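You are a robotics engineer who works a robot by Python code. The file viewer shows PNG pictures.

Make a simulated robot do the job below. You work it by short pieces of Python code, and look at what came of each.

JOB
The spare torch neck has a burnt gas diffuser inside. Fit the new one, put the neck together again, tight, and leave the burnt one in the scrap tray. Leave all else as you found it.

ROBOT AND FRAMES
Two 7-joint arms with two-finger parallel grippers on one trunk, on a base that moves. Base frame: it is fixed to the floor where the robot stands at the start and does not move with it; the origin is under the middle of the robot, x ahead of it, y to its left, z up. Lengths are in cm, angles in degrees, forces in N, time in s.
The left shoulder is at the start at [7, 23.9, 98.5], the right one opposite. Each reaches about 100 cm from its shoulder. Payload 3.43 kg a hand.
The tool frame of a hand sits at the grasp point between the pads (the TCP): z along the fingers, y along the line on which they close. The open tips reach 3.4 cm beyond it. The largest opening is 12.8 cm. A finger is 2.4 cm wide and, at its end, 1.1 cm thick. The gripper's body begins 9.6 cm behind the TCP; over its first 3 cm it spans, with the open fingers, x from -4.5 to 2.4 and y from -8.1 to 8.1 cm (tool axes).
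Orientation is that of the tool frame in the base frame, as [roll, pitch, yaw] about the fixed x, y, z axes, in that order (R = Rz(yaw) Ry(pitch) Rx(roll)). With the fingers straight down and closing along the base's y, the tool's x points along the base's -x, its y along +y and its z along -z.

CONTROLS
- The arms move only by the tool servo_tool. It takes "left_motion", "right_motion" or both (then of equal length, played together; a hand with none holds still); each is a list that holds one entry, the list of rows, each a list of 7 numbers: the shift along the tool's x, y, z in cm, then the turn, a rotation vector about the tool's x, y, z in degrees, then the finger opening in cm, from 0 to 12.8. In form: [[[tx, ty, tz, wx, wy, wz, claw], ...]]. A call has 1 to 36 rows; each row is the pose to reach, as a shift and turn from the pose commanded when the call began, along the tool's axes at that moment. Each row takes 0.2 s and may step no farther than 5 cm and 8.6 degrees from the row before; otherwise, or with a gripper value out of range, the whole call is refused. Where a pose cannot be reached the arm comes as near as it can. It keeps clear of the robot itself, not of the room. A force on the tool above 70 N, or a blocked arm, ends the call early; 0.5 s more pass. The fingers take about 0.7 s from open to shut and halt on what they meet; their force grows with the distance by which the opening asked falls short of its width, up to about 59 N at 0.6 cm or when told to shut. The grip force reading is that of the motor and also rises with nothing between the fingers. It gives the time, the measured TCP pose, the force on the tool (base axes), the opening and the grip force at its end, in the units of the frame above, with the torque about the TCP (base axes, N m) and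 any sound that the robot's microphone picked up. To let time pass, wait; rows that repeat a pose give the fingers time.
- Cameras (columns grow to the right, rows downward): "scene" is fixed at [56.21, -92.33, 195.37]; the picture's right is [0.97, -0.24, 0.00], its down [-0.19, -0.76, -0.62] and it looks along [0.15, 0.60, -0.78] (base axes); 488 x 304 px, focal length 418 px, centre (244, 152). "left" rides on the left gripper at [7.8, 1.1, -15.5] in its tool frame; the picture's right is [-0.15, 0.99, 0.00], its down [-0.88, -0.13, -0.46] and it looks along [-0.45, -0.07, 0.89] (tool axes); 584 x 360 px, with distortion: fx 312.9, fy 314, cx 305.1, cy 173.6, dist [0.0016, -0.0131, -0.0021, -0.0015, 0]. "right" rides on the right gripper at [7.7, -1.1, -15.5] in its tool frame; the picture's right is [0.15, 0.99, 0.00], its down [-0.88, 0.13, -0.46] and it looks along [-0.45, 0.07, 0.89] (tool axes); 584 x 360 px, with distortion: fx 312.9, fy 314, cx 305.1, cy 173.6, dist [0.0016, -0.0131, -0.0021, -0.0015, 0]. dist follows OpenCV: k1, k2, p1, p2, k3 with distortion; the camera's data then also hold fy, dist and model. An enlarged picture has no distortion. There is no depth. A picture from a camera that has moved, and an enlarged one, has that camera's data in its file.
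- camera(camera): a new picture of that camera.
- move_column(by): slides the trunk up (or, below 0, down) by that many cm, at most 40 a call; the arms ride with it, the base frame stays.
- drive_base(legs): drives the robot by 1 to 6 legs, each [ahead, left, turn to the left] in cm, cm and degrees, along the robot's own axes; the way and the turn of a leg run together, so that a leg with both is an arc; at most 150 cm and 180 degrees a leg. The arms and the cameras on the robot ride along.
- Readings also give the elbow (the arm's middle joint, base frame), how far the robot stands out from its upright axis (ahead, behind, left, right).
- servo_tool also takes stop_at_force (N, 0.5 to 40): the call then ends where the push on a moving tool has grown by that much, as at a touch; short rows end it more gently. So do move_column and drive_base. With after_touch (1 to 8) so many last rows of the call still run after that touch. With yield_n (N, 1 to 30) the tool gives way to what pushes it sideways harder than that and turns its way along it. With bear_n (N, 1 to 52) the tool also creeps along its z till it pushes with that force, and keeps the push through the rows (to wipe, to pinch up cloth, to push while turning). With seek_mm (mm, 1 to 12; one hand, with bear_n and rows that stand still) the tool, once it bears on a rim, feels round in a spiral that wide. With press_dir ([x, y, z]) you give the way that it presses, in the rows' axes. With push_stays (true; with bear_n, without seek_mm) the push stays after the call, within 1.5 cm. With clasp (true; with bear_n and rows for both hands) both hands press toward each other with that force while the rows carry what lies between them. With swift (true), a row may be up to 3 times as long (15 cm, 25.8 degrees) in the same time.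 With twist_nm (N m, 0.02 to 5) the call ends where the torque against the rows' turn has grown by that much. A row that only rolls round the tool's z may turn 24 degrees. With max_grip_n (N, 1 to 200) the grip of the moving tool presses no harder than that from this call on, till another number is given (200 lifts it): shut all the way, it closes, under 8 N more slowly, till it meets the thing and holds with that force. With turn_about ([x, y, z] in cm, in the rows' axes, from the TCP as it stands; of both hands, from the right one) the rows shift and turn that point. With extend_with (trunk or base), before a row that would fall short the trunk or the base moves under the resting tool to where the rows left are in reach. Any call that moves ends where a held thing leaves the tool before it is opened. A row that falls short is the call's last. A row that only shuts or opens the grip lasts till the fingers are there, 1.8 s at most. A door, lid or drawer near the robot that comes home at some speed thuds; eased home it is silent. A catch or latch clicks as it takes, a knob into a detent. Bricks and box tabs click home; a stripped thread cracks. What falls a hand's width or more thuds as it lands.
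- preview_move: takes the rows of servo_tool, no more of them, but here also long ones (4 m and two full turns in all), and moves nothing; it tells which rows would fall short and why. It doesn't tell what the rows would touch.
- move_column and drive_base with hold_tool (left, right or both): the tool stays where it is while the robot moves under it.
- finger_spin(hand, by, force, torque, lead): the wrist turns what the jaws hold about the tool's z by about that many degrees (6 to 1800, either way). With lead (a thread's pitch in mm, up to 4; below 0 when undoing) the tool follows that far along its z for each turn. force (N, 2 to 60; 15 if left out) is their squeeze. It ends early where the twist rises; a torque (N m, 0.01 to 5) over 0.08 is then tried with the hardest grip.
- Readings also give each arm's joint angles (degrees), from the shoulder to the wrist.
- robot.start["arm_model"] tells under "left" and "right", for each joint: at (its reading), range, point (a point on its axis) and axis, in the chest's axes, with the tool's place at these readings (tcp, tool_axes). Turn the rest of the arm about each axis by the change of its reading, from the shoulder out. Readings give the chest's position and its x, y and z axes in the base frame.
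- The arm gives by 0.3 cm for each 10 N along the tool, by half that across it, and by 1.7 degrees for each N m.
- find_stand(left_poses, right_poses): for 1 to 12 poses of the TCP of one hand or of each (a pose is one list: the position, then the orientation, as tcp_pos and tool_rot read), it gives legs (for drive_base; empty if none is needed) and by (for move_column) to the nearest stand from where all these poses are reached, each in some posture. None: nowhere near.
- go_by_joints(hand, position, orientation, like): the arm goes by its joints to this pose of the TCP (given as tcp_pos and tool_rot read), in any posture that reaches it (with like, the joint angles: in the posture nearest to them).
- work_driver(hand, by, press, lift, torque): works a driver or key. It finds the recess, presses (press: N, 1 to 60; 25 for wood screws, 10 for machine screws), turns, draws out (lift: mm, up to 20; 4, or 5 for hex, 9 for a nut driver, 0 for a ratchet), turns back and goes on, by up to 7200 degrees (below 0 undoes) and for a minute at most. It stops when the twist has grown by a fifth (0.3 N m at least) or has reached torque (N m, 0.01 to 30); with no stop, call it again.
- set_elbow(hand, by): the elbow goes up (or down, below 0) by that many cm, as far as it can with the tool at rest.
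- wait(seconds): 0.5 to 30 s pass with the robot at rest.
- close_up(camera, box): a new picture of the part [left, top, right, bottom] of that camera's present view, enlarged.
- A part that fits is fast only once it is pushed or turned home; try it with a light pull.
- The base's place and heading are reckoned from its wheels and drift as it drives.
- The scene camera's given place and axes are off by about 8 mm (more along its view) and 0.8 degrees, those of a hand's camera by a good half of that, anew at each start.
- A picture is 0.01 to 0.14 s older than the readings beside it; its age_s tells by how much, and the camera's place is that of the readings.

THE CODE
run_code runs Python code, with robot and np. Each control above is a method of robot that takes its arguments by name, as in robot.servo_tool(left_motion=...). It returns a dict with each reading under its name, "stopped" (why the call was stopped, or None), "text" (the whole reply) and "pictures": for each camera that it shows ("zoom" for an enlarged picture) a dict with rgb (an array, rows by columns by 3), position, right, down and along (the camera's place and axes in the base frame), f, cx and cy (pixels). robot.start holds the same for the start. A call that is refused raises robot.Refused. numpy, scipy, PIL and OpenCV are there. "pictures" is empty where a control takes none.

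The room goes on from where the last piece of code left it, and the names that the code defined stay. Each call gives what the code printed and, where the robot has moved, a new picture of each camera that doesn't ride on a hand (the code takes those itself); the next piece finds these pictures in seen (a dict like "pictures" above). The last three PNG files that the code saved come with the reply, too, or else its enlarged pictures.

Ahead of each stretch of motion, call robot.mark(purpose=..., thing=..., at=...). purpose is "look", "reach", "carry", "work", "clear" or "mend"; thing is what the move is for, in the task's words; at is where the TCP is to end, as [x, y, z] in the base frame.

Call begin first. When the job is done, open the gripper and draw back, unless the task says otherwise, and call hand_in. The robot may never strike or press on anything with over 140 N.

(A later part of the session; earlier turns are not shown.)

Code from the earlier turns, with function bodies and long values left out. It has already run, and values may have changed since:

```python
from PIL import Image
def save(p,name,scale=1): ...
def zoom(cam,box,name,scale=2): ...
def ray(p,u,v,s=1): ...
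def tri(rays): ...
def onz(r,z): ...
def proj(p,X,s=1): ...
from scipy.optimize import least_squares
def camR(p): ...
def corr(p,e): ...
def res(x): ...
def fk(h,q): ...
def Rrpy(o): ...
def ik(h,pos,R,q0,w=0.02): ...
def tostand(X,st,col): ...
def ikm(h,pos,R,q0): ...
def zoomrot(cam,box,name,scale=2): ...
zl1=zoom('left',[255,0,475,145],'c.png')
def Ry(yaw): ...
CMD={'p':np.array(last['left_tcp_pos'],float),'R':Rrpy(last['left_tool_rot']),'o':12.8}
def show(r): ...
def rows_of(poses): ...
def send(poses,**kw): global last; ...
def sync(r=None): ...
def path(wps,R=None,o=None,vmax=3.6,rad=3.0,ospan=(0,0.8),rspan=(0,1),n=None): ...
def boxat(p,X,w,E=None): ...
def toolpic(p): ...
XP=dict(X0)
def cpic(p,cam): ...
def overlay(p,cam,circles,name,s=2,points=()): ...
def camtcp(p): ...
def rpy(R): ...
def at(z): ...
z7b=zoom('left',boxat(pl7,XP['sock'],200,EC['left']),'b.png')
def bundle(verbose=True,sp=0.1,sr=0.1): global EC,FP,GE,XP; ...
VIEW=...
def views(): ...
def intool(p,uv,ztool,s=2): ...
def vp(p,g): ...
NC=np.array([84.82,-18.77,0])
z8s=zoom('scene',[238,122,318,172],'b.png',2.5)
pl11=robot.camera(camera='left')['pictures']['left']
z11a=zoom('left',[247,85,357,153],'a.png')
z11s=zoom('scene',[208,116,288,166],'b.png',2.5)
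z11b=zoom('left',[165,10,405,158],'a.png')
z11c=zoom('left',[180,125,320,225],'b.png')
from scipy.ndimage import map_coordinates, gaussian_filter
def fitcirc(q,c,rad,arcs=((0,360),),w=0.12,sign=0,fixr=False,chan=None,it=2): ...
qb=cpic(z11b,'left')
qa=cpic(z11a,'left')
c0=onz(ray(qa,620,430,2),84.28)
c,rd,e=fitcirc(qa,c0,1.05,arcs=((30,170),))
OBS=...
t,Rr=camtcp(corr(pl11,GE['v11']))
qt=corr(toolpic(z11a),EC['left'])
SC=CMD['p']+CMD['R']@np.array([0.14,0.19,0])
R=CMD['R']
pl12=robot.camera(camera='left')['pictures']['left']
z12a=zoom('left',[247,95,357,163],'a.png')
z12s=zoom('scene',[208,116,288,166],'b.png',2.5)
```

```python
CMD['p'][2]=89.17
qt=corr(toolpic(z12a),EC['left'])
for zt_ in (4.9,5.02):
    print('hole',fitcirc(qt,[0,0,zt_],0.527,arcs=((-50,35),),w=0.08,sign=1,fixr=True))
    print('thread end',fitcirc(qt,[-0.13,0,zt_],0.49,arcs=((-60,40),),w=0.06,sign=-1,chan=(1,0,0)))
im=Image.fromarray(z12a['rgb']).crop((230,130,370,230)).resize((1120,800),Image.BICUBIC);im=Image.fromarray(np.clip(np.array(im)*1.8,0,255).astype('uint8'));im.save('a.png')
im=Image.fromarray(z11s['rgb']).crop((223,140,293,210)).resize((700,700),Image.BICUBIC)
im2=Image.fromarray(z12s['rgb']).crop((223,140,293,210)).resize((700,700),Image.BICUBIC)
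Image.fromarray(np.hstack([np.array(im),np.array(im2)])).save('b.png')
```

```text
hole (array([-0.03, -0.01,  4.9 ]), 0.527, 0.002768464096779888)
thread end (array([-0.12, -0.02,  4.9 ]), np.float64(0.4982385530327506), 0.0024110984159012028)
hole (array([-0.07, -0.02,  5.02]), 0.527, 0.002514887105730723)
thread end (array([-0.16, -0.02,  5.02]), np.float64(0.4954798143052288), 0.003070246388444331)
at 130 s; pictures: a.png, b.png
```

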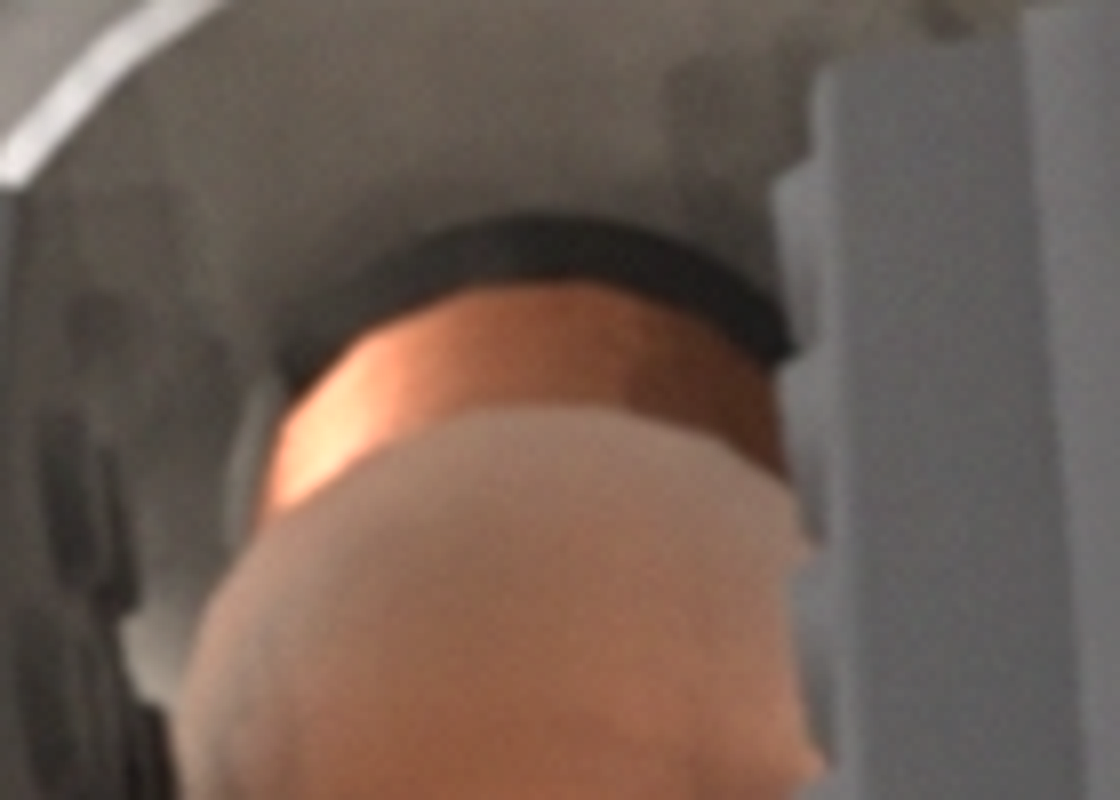

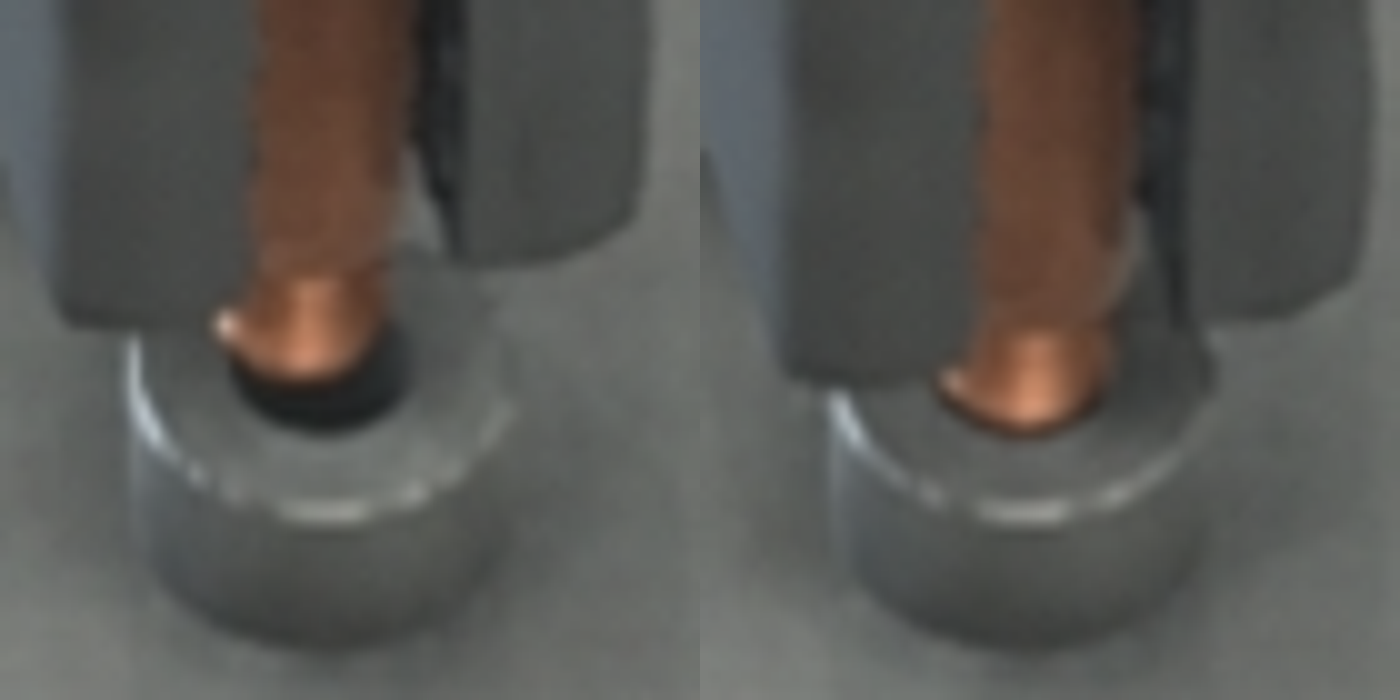

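```python
SC=CMD['p']+CMD['R']@np.array([0.07,0.0,0]);print(SC)
R=CMD['R']
r=send([(np.array([SC[0],SC[1],z_]),R,0.0) for z_ in (89.17,89.0,88.8,88.6,88.4,88.2,88.05,87.9,87.75,87.6,87.45)],stop_at_force=6)
pl13=robot.camera(camera='left')['pictures']['left']
print(CMD['p'],camtcp(pl13)[0],rpy(camtcp(pl13)[1]))
z13a=zoom('left',[247,95,357,163],'a.png')
z13s=zoom('scene',[208,116,288,166],'b.png',2.5)
```

```text
[79.57 -4.12 89.17]
t 132.0 stop stopped in row 10 (left hand): the force on the tool changed by as much as was asked; the commanded pose now lies on the row's line, as far along as the tool got pos [79.22, -4.15, 88.42] rot [-179.6, 0.2, 90.2] F [0.9, -0.8, 0.3] T [0.02, 0.01, 0.01] op 1.04 gf 25.8 q [128.0, 40.6, -118.5, 115.0, -64.6, 77.5, 134.3]
    left joints allow a turn about the tool's z of: [310.0, -50.0]
    stopped in row 10 (left hand): the force on the tool changed by as much as was asked; the commanded pose now lies on the row's line, as far along as the tool got
[79.57 -4.12 87.45] [79.27 -4.06 88.34] [-179.53    0.18   90.32]
at 132 s; pictures: scene, a.png, b.png
```

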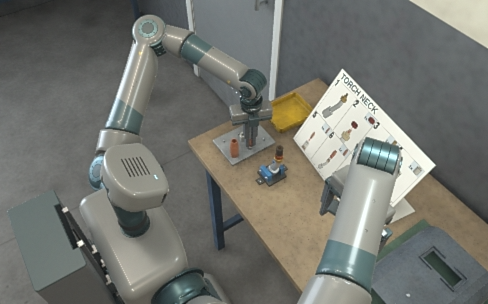

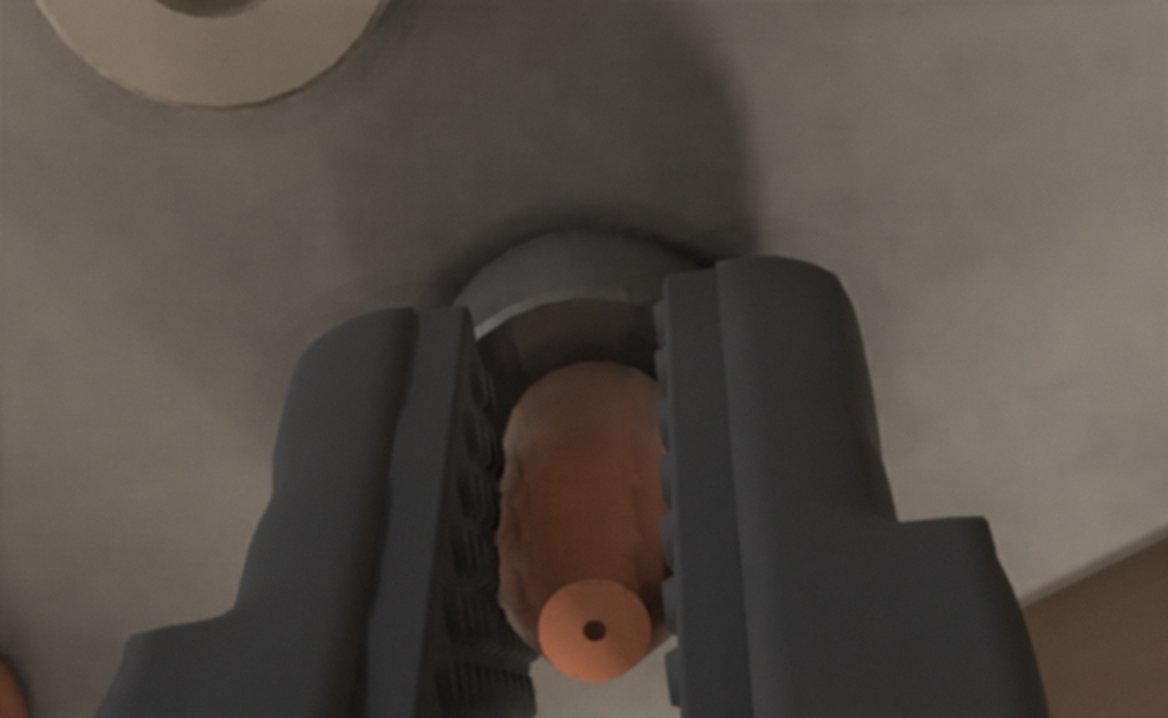

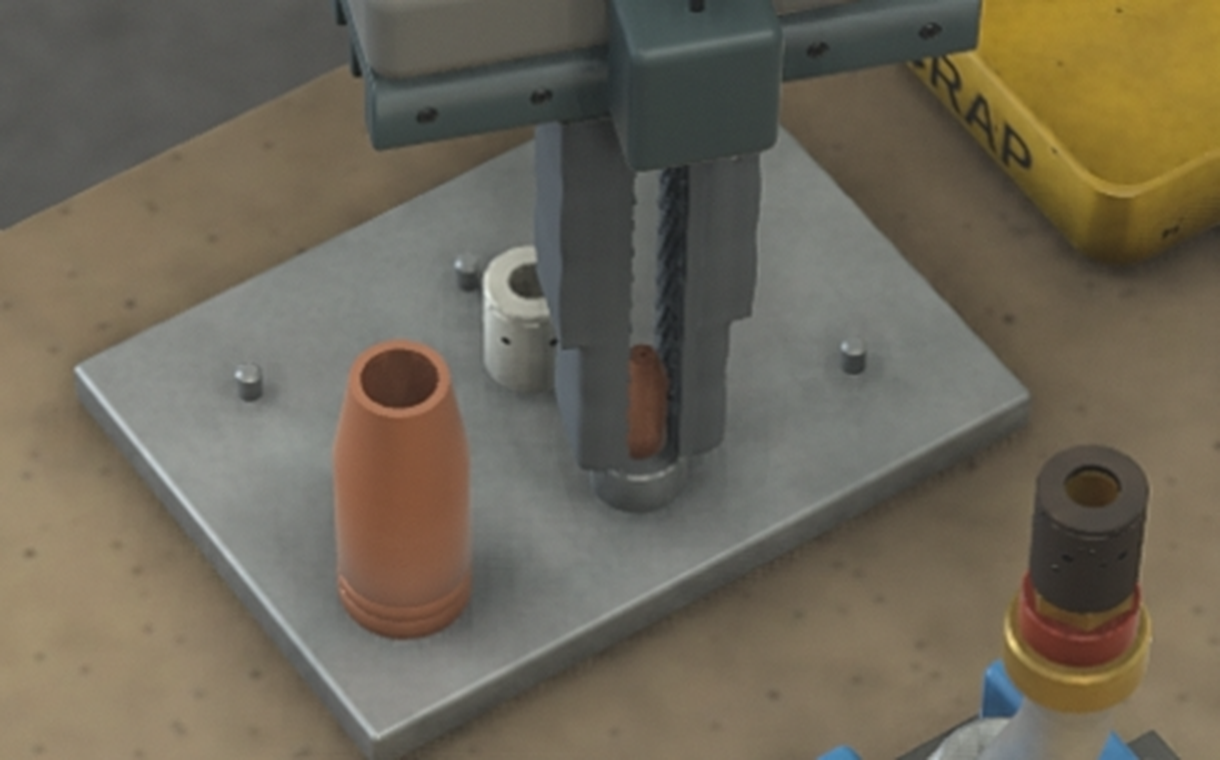

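```python
CMD['p'][2]=88.22; TIPPARK=CMD['p'].copy()
robot.mark(purpose='reach',thing='burnt gas diffuser',at=[NC[0],NC[1],100.15])
R=CMD['R'];p=CMD['p'].copy();CMD['o']=2.2
ps_=path([[p[0],p[1],95.0],[82.5,-12.3,104.5],[NC[0],NC[1],106.0],[NC[0],NC[1],100.15]],o=3.4,ospan=(0.2,0.7),rad=2.6,vmax=3.4)
r=send([(p,R,2.2)]+ps_)
pl14=robot.camera(camera='left')['pictures']['left']
print(CMD['p'],camtcp(pl14)[0],rpy(camtcp(pl14)[1]))
z14a=zoom('left',[237,100,367,180],'a.png')
z14s=zoom('scene',[228,122,318,178],'b.png',2.5)
qt=corr(toolpic(z14a),EC['left'])
print(fitcirc(qt,[0,0,1.55],0.535,w=0.15))
```

```text
t 136.3 stop None pos [84.6, -18.96, 100.35] rot [-179.4, -0.2, 90.1] F [-0.7, 0.2, -0.6] T [0.02, -0.04, 0.02] op 3.45 gf 0.1 q [133.5, 20.2, -109.4, 99.0, -50.1, 83.7, 139.2]
    left joints allow a turn about the tool's z of: [320.0, -60.0]
[ 84.82 -18.77 100.15] [ 84.63 -18.85 100.3 ] [-179.33   -0.27   90.22]
(array([ 0.11, -0.05,  1.55]), np.float64(0.5459092127573107), 0.006686327766889544)
at 136 s; pictures: scene, a.png, b.png
```

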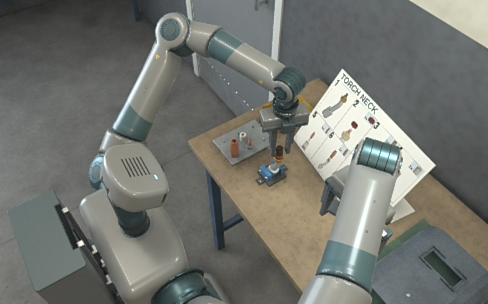

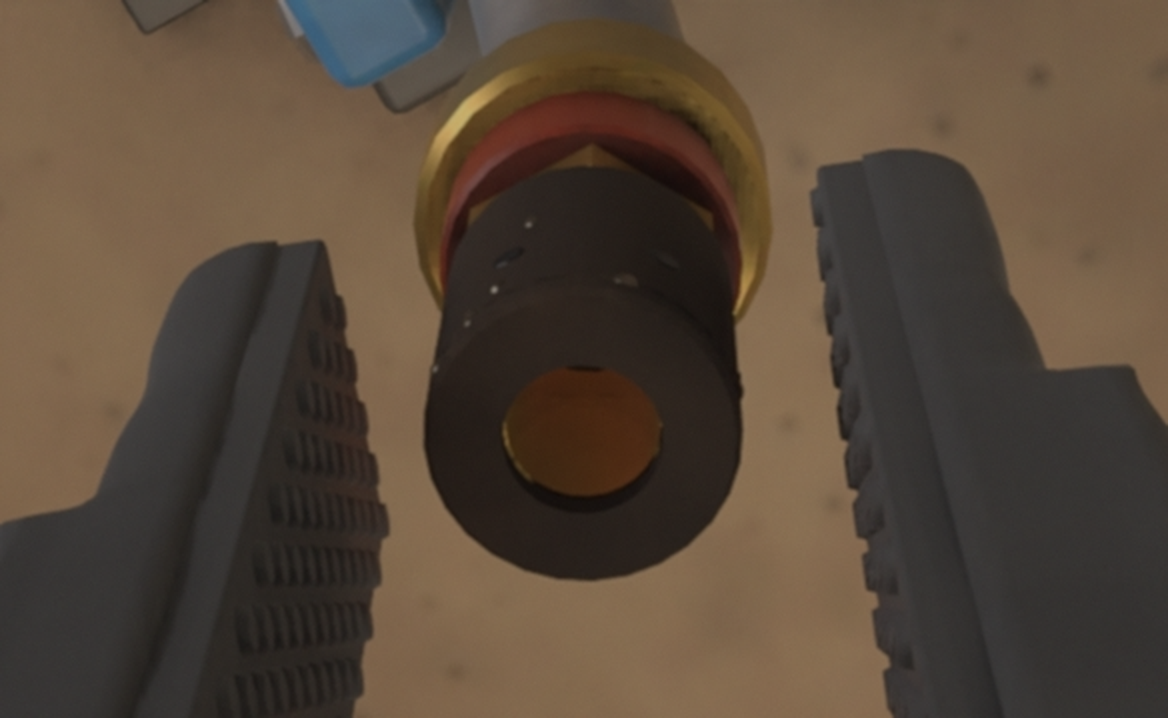

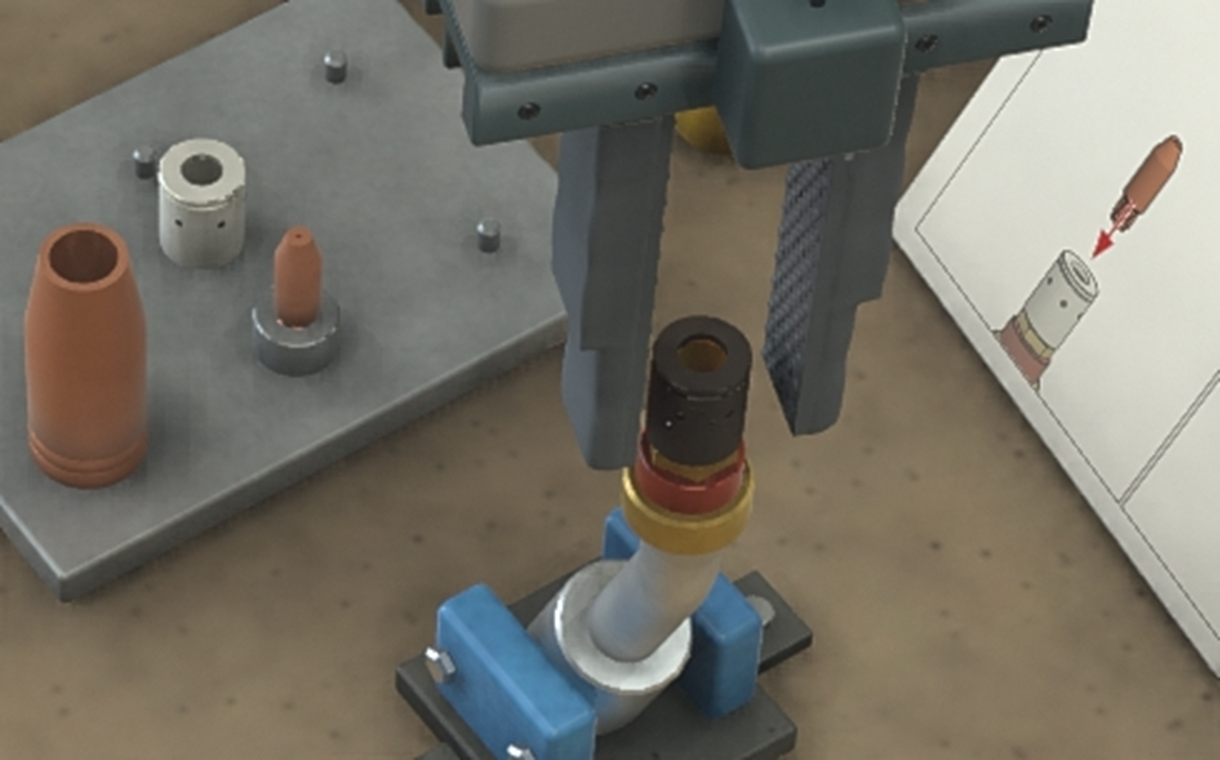

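```python
q=cpic(corr(zl1,GE['v1']),'left')
T=[onz(ray(q,*uv,2),84.3) for uv in ((570,222),(992,166),(585,700))];print(T,(T[1]+T[2])/2)
R=CMD['R'];p=CMD['p']+R@np.array([0.06,-0.04,0]);print(p)
r=send([(p,R,2.8),(p,R,0.0),(p,R,0.0)],max_grip_n=14)
z15a=zoom('left',[237,100,367,180],'a.png')
robot.mark(purpose='carry',thing='burnt gas diffuser',at=[95.5,8.5,86.4])
DG=p.copy()
r=send([(p+[0,0,d],R,0.0) for d in (0.2,0.6,1.1,1.6,2.1,2.6,3.1,3.6)],stop_at_force=10)
pl16=robot.camera(camera='left')['pictures']['left']
print(CMD['p'],camtcp(pl16)[0],rpy(camtcp(pl16)[1]))
z16a=zoom('left',[237,80,367,160],'b.png')
z16s=zoom('scene',[238,122,318,172],'c.png',2.5)
```

```text
[array([91.28, -0.25, 84.3 ]), array([87.14, 12.05, 84.3 ]), array([106.63,   4.83,  84.3 ])] [96.88  8.44 84.3 ]
[ 84.78 -18.71 100.15]
t 137.7 stop None pos [84.52, -18.72, 100.22] rot [-179.6, -0.2, 90.2] F [-0.3, 1.4, 2.9] T [-0.03, -0.05, 0.01] op 2.13 gf 10.6 q [133.6, 20.5, -109.3, 99.3, -50.2, 83.6, 139.2]
    left joints allow a turn about the tool's z of: [320.0, -60.0]
t 139.8 stop None pos [84.62, -18.68, 103.76] rot [-179.6, -0.2, 90.2] F [-0.5, -0.5, -0.6] T [0.02, -0.04, 0.0] op 2.13 gf 10.8 q [135.4, 20.1, -107.9, 95.5, -48.0, 87.6, 137.4]
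    left joints allow a turn about the tool's z of: [320.0, -60.0]
[ 84.78 -18.71 103.75] [ 84.55 -18.63 103.86] [-179.59   -0.19   90.29]
at 140 s; pictures: scene, a.png, b.png, c.png
```

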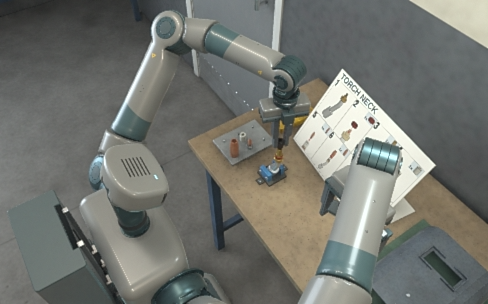

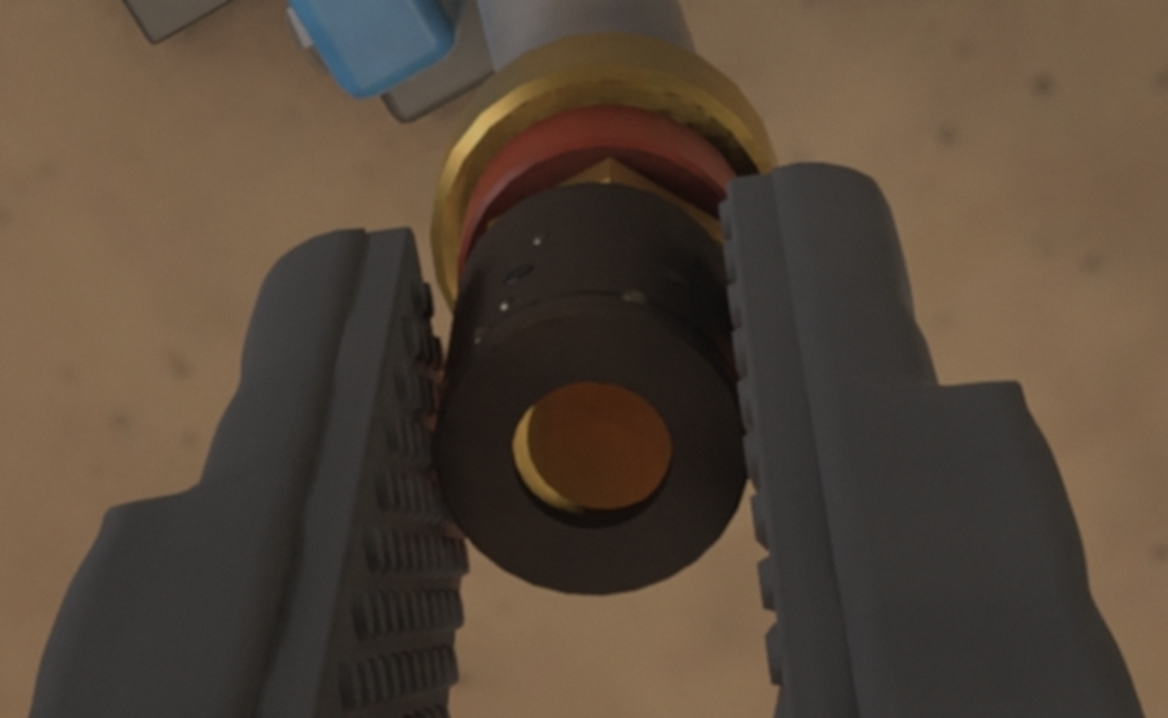

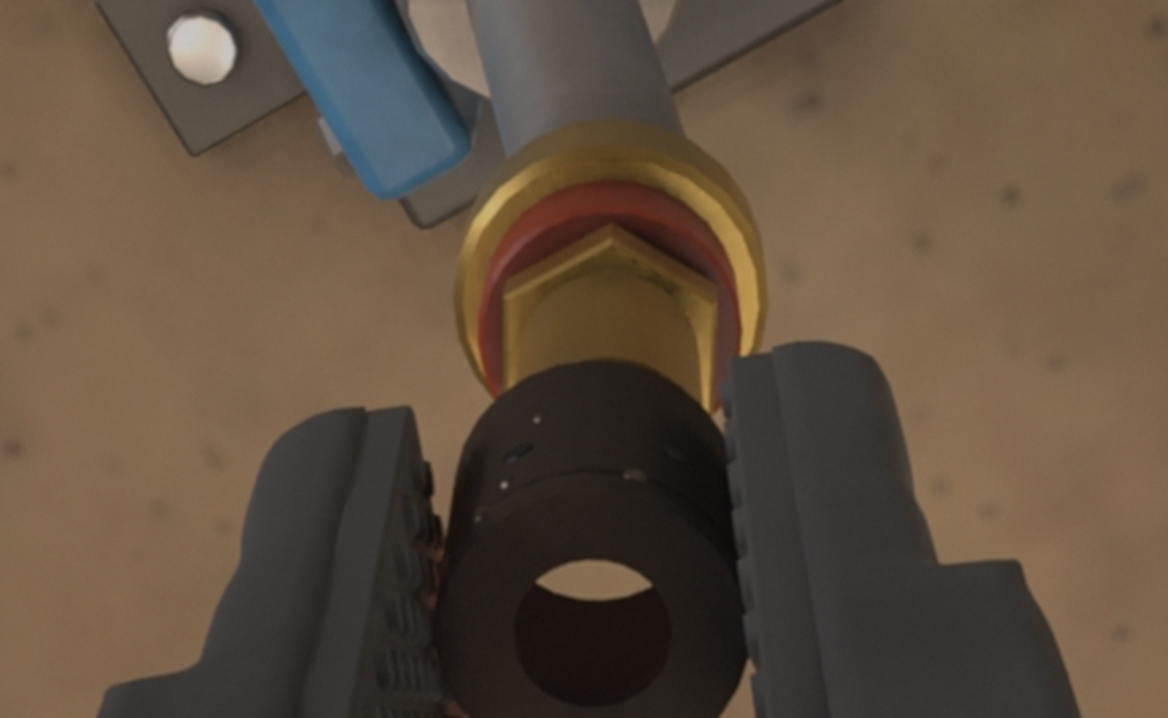

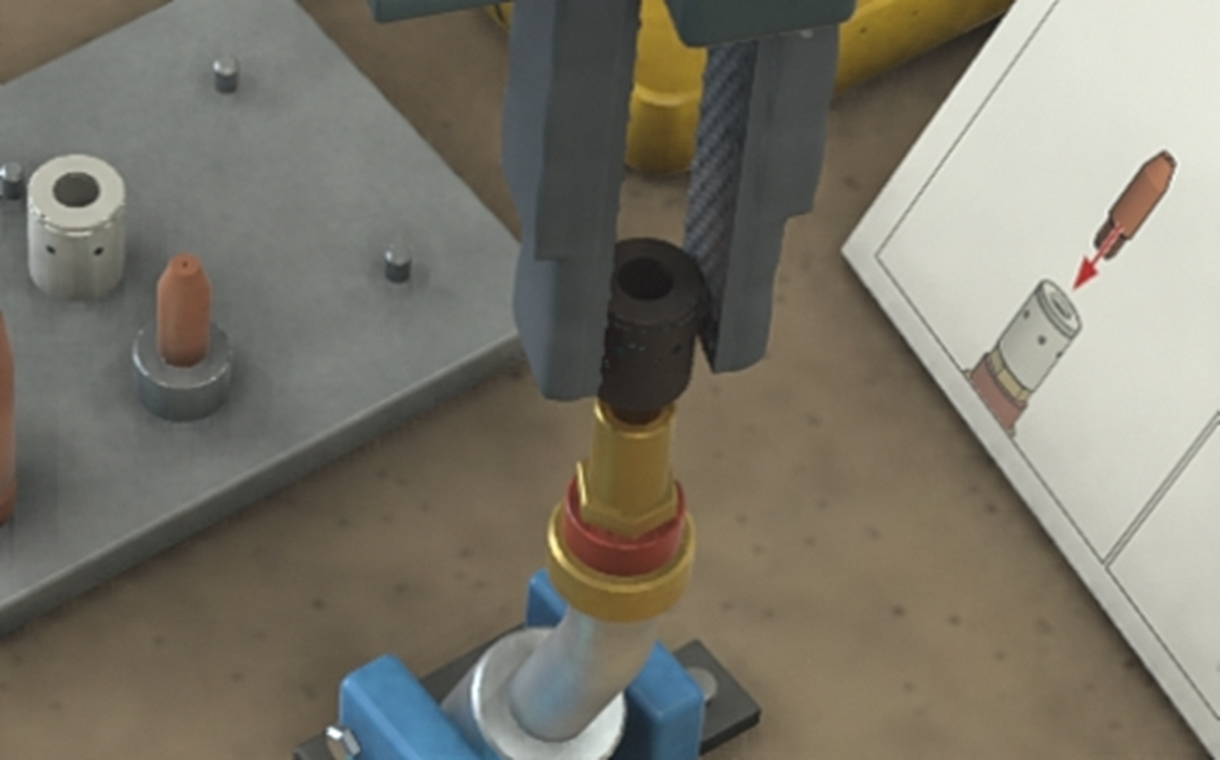

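```python
TR=np.array([95.0,8.0])
ps_=path([[DG[0],DG[1],105.5],[91.5,1.5,100.5],[TR[0],TR[1],94],[TR[0],TR[1],87.6]],rad=3.5,vmax=3.8)
print(robot.preview_move(left_motion=[rows_of(ps_)])['text'])
r=send(ps_)
R=CMD['R']
r=send([(np.array([TR[0],TR[1],z_]),R,0.0) for z_ in np.arange(87.2,85.2,-0.2)],stop_at_force=3)
pl17=robot.camera(camera='left')['pictures']['left']
print(CMD['p'],camtcp(pl17)[0],rpy(camtcp(pl17)[1]))
save(pl17,'a.png',2)
z=zoom('scene',[238,80,338,142],'b.png',2.5)
```

```text
every row is in reach
t 143.4 stop None pos [94.48, 7.94, 87.6] rot [-179.6, -0.2, 90.2] F [0.2, -0.1, -0.5] T [-0.02, 0.0, 0.0] op 2.13 gf 11.2 q [116.1, 32.3, -117.5, 74.9, -65.7, 84.5, 105.9]
    left joints allow a turn about the tool's z of: [280.0, -70.0]
t 145.1 stop stopped in row 6 (left hand): the force on the tool changed by as much as was asked; the commanded pose now lies on the row's line, as far along as the tool got pos [94.65, 8.29, 86.71] rot [-179.6, -0.2, 90.2] F [0.6, -0.4, 1.1] T [0.01, -0.03, 0.01] op 2.13 gf 11.2 q [115.3, 32.5, -117.5, 75.1, -66.2, 83.7, 106.1]
    left joints allow a turn about the tool's z of: [280.0, -70.0]
    stopped in row 6 (left hand): the force on the tool changed by as much as was asked; the commanded pose now lies on the row's line, as far along as the tool got
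[95.   8.  85.4] [94.65  8.15 86.75] [-179.58   -0.05   90.21]
at 145 s; pictures: scene, a.png, b.png
```

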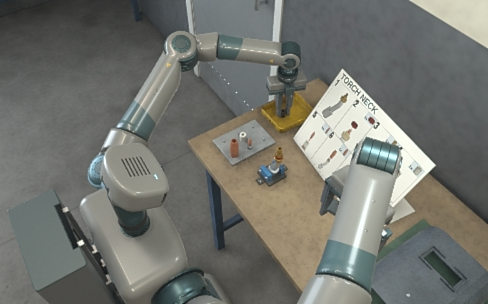

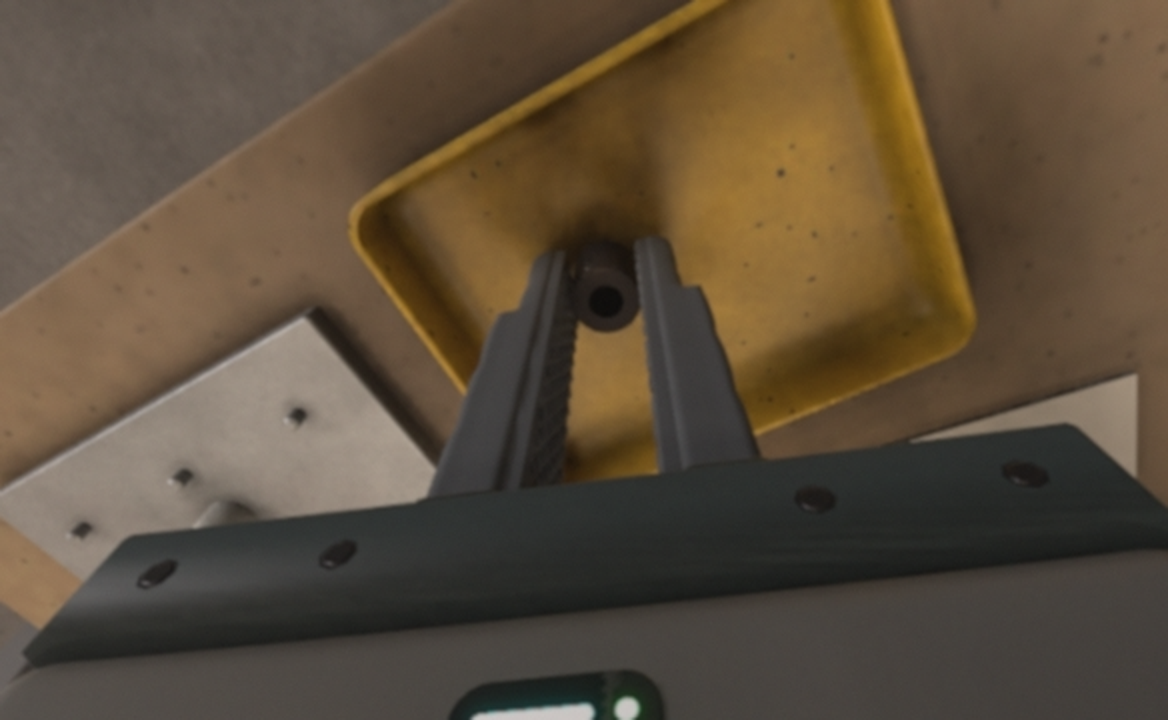

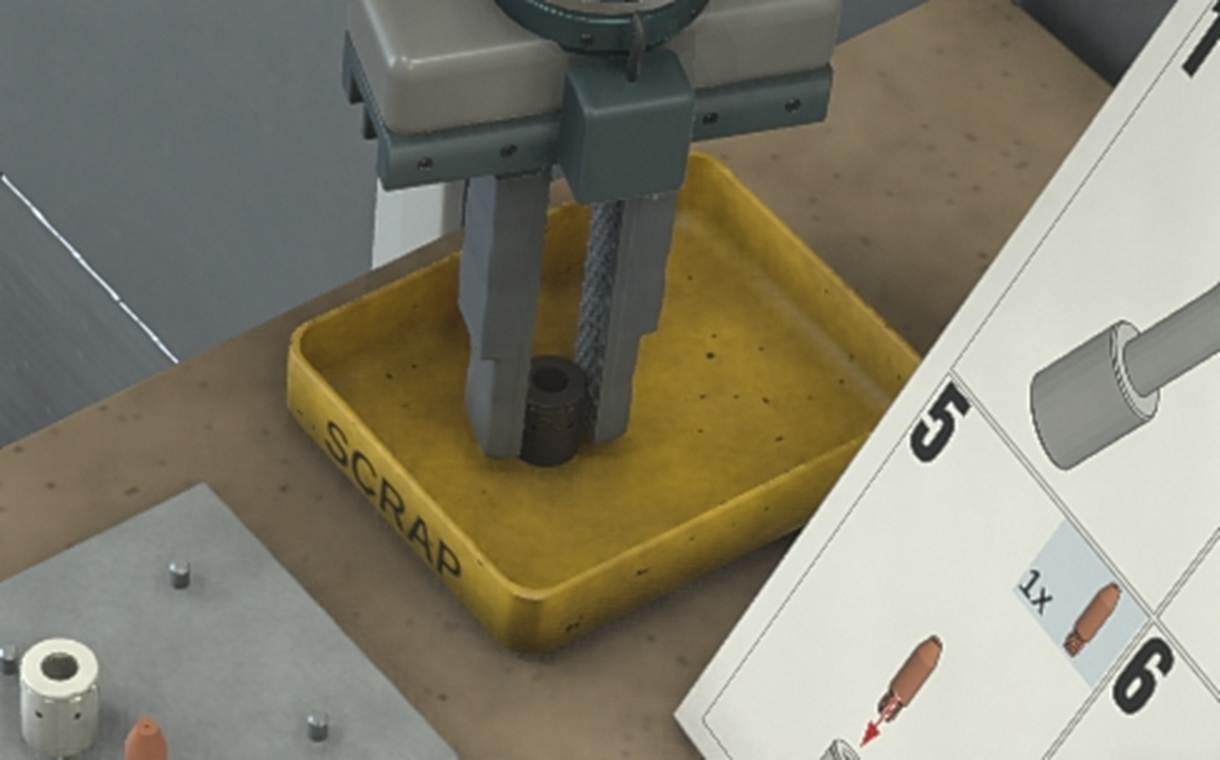

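```python
CMD['p'][2]=86.58
DC=np.array([78.04,-0.19])
robot.mark(purpose='reach',thing='new gas diffuser',at=[DC[0],DC[1],87.1])
R=CMD['R'];p=CMD['p'].copy();CMD['o']=3.4
ps_=path([[p[0],p[1],93.5],[DC[0],DC[1],93.5],[DC[0],DC[1],87.1]],rad=3.2,vmax=3.4)
r=send([(p,R,3.4)]+ps_)
pl18=robot.camera(camera='left')['pictures']['left']
print(CMD['p'],camtcp(pl18)[0],rpy(camtcp(pl18)[1]))
z18a=zoom('left',[237,100,367,180],'a.png')
z18s=zoom('scene',[208,85,328,165],'b.png',2.5)
qt=corr(toolpic(z18a),EC['left'])
print(fitcirc(qt,[0,0,1.55],0.535,w=0.15,sign=1))
```

```text
t 149.4 stop None pos [77.51, -0.21, 87.52] rot [-179.5, -0.1, 90.2] F [0.3, -0.2, 0.1] T [0.0, 0.01, -0.03] op 3.45 gf 0.1 q [126.9, 46.4, -118.3, 116.2, -67.6, 80.0, 131.4]
    left joints allow a turn about the tool's z of: [310.0, -50.0]
[78.04 -0.19 87.1 ] [77.56 -0.3  87.39] [-179.61   -0.11   90.25]
(array([-0.  ,  0.09,  1.55]), np.float64(0.5396040103517398), 0.000563515865371178)
at 149 s; pictures: scene, a.png, b.png
```

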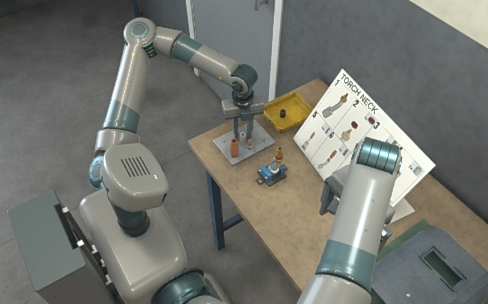

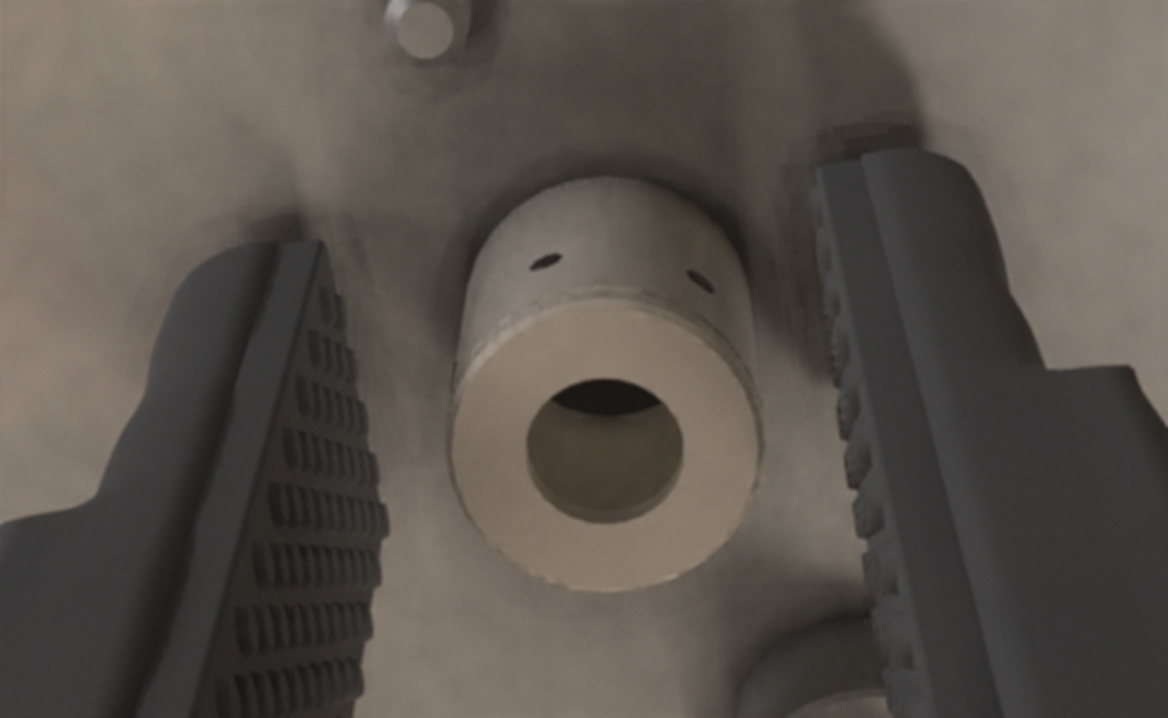

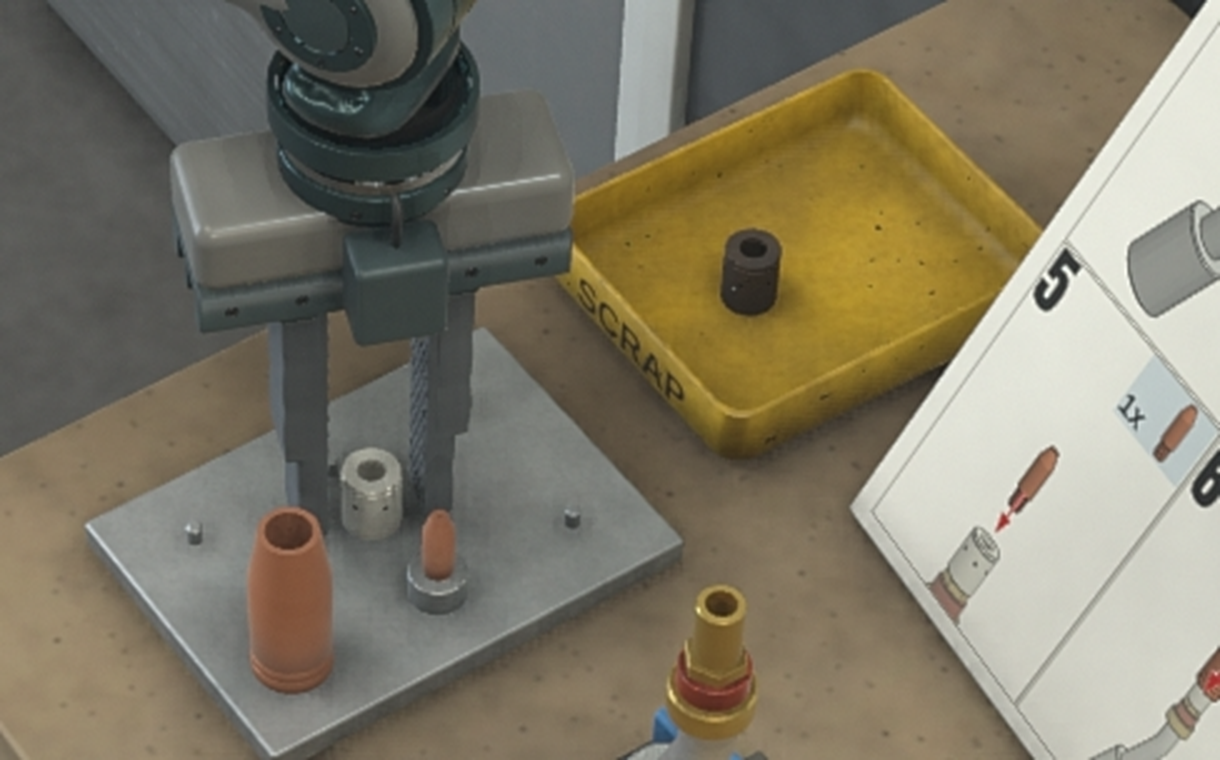

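```python
R=CMD['R'];p=CMD['p']+R@np.array([0.0,0.07,0.08])
r=send([(p,R,2.8),(p,R,0.0),(p,R,0.0)],max_grip_n=14)
z19a=zoom('left',[237,100,367,180],'a.png')
qt=corr(toolpic(z19a),EC['left']);print(fitcirc(qt,[0,0,1.55],0.535,w=0.15,sign=1))
robot.mark(purpose='carry',thing='new gas diffuser',at=[84.82,-18.73,100.2])
ps_=path([[p[0],p[1],95.0],[82.2,-11.5,105.5],[84.82,-18.73,106.5],[84.82,-18.73,103.4]],rad=2.8,vmax=3.2)
r=send(ps_)
pl20=robot.camera(camera='left')['pictures']['left']
print(CMD['p'],camtcp(pl20)[0],rpy(camtcp(pl20)[1]))
z20a=zoom('left',[237,90,367,170],'b.png')
z20s=zoom('scene',[238,122,318,172],'c.png',2.5)
```

```text
t 151.1 stop None pos [77.77, -0.24, 87.36] rot [-179.4, -0.1, 90.1] F [0.0, 0.7, 1.6] T [0.03, -0.03, 0.01] op 2.13 gf 12.1 q [126.7, 46.2, -118.2, 115.9, -67.6, 80.0, 131.4]
    left joints allow a turn about the tool's z of: [310.0, -50.0]
(array([-0.  , -0.01,  1.55]), np.float64(0.5422390985294111), 0.0003595130688566761)
t 155.1 stop None pos [84.93, -18.83, 103.57] rot [-179.7, -0.2, 90.2] F [-0.3, -0.6, -0.9] T [-0.03, 0.02, 0.03] op 2.13 gf 11.7 q [134.6, 20.0, -107.3, 95.4, -48.7, 87.6, 137.8]
    left joints allow a turn about the tool's z of: [320.0, -60.0]
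[ 84.82 -18.73 103.4 ] [ 84.79 -18.83 103.52] [-179.7    -0.08   90.2 ]
at 155 s; pictures: scene, a.png, b.png, c.png
```

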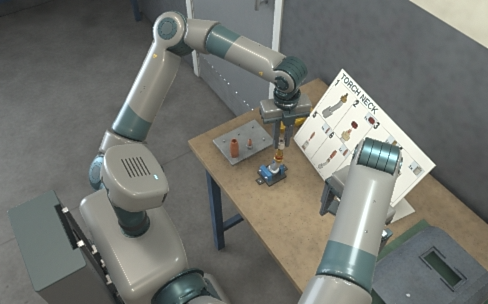

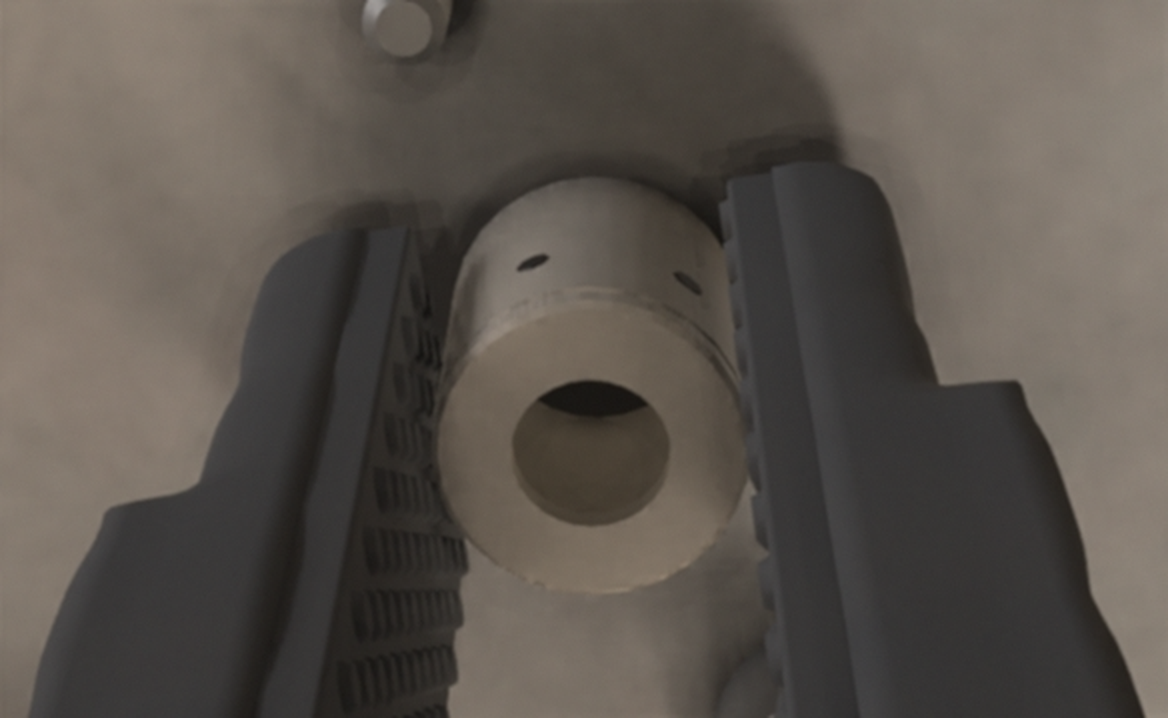

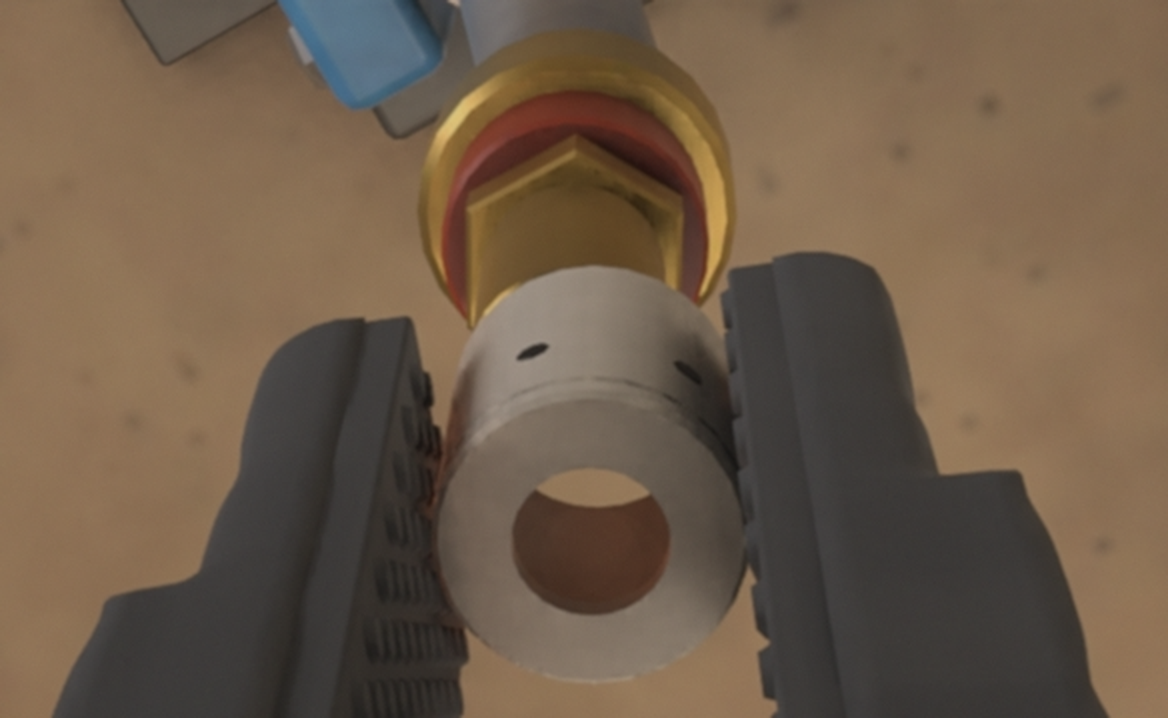

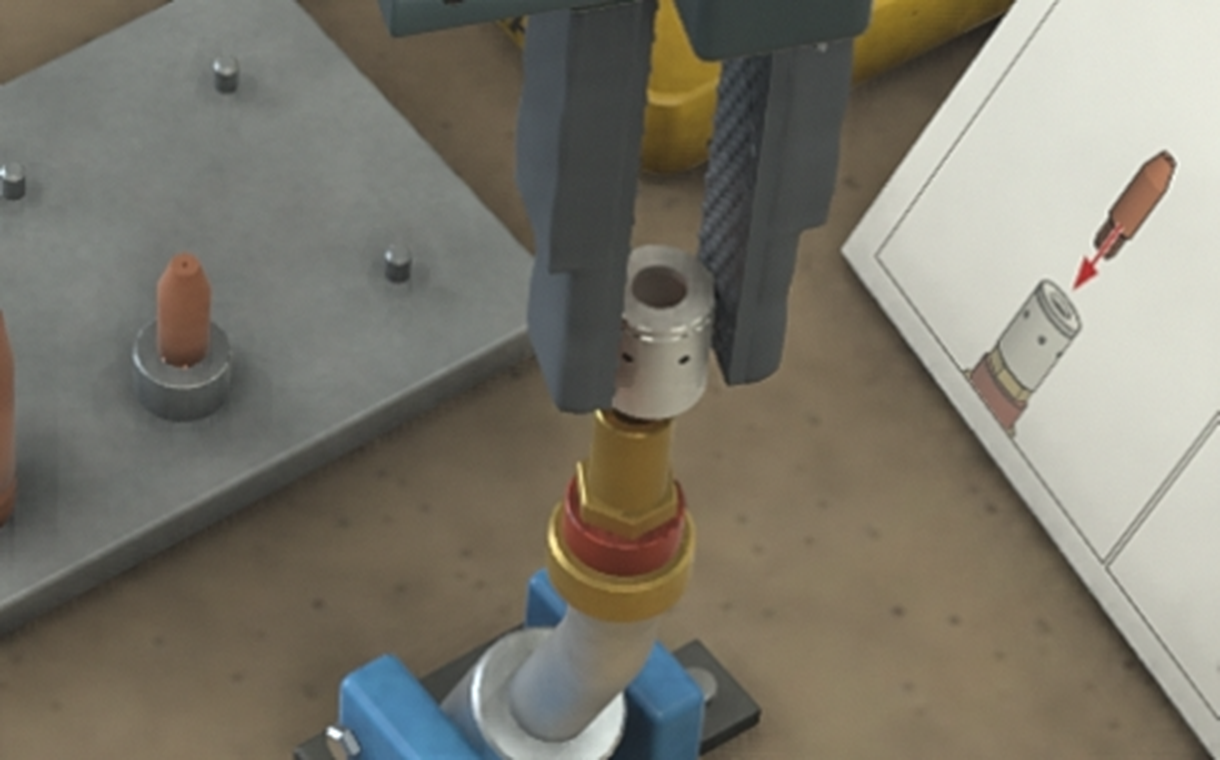

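```python
ZH=95.75
def neck_tool(p,uv,ztcp):
    # hex corner in level axes about the TCP
    t,Rr=camtcp(p); o,d=ray(corr(toolpic(p),EC['left']),*uv,2)
    o=Rr@o;d=Rr@d; return o+d*(ZH-ztcp-o[2])/d[2]
def lev(p,X): return camtcp(p)[1]@np.array(X)
for nm,p,uv,zt_ in (('14',z14a,(591,144),100.32),('15',z15a,(610,159),100.27),('16',z16a,(612,224),103.82),('20',z20a,(577,135),103.54)):
    print(nm,neck_tool(p,uv,zt_),camtcp(p)[0],camtcp(p)[0]+neck_tool(p,uv,zt_))
print('hole 14',lev(z14a,[0.11,-0.04,1.55]))
qt=corr(toolpic(z20a),EC['left'])
print('top',fitcirc(qt,[0,0,1.55],0.535,w=0.1))
print('bottom',fitcirc(qt,[0,0,4.3],1.09,arcs=((-50,50),),w=0.1,sign=-1,chan=(0,0,1)))
qt16=corr(toolpic(z16a),EC['left'])
print('bottom burnt',fitcirc(qt16,[0,0,4.3],1.09,arcs=((-50,50),),w=0.1,sign=1,chan=(1,0,0)))
print('bottom lev',lev(z20a,[-0.02,-0.01,4.3]))
```

```text
14 [ 0.11  1.24 -4.57] [ 84.63 -18.85 100.3 ] [ 84.74 -17.62  95.73]
15 [ 0.25  1.11 -4.52] [ 84.48 -18.73 100.38] [ 84.73 -17.62  95.86]
16 [ 0.22  1.01 -8.07] [ 84.55 -18.63 103.86] [ 84.77 -17.63  95.79]
20 [-0.04  1.11 -7.79] [ 84.79 -18.83 103.52] [ 84.74 -17.73  95.73]
hole 14 [-0.06  0.12 -1.55]
top (array([ 0.  , -0.01,  1.55]), np.float64(0.5434353016343394), 0.0022761766264559613)
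bottom (array([-0.05, -0.  ,  4.3 ]), np.float64(1.1129054752382028), 0.0031082139197926573)
bottom burnt (array([-0.09,  0.02,  4.3 ]), np.float64(1.1082317977208211), 0.0041652391564808156)
bottom lev [-0.03 -0.01 -4.3 ]
at 155 s; pictures: none, as the robot has not moved
```

```python
R=CMD['R'];p=CMD['p']+[-0.18,0,0]
r=send([(np.array([p[0],p[1],z_]),R,0.0) for z_ in (103.2,102.9,102.65,102.4,102.1,101.7,101.3,100.9,100.6,100.4,100.2,100.0,99.8,99.6,99.4)],stop_at_force=4)
pl21=robot.camera(camera='left')['pictures']['left']
print(CMD['p'],camtcp(pl21)[0],rpy(camtcp(pl21)[1]))
z21a=zoom('left',[237,100,367,180],'b.png')
z21s=zoom('scene',[238,122,318,172],'c.png',2.5)
```

```text
t 156.9 stop stopped in row 6 (left hand): the force on the tool changed by as much as was asked; the commanded pose now lies on the row's line, as far along as the tool got pos [84.64, -18.87, 102.57] rot [-179.7, -0.2, 90.2] F [-0.4, 0.1, 0.2] T [0.03, 0.02, -0.01] op 2.13 gf 12.0 q [134.2, 20.4, -107.5, 97.0, -49.3, 86.5, 138.6]
    left joints allow a turn about the tool's z of: [320.0, -60.0]
    stopped in row 6 (left hand): the force on the tool changed by as much as was asked; the commanded pose now lies on the row's line, as far along as the tool got
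[ 84.64 -18.73  99.4 ] [ 84.4  -18.8  102.51] [-179.67   -0.     90.14]
at 157 s; pictures: scene, b.png, c.png
```

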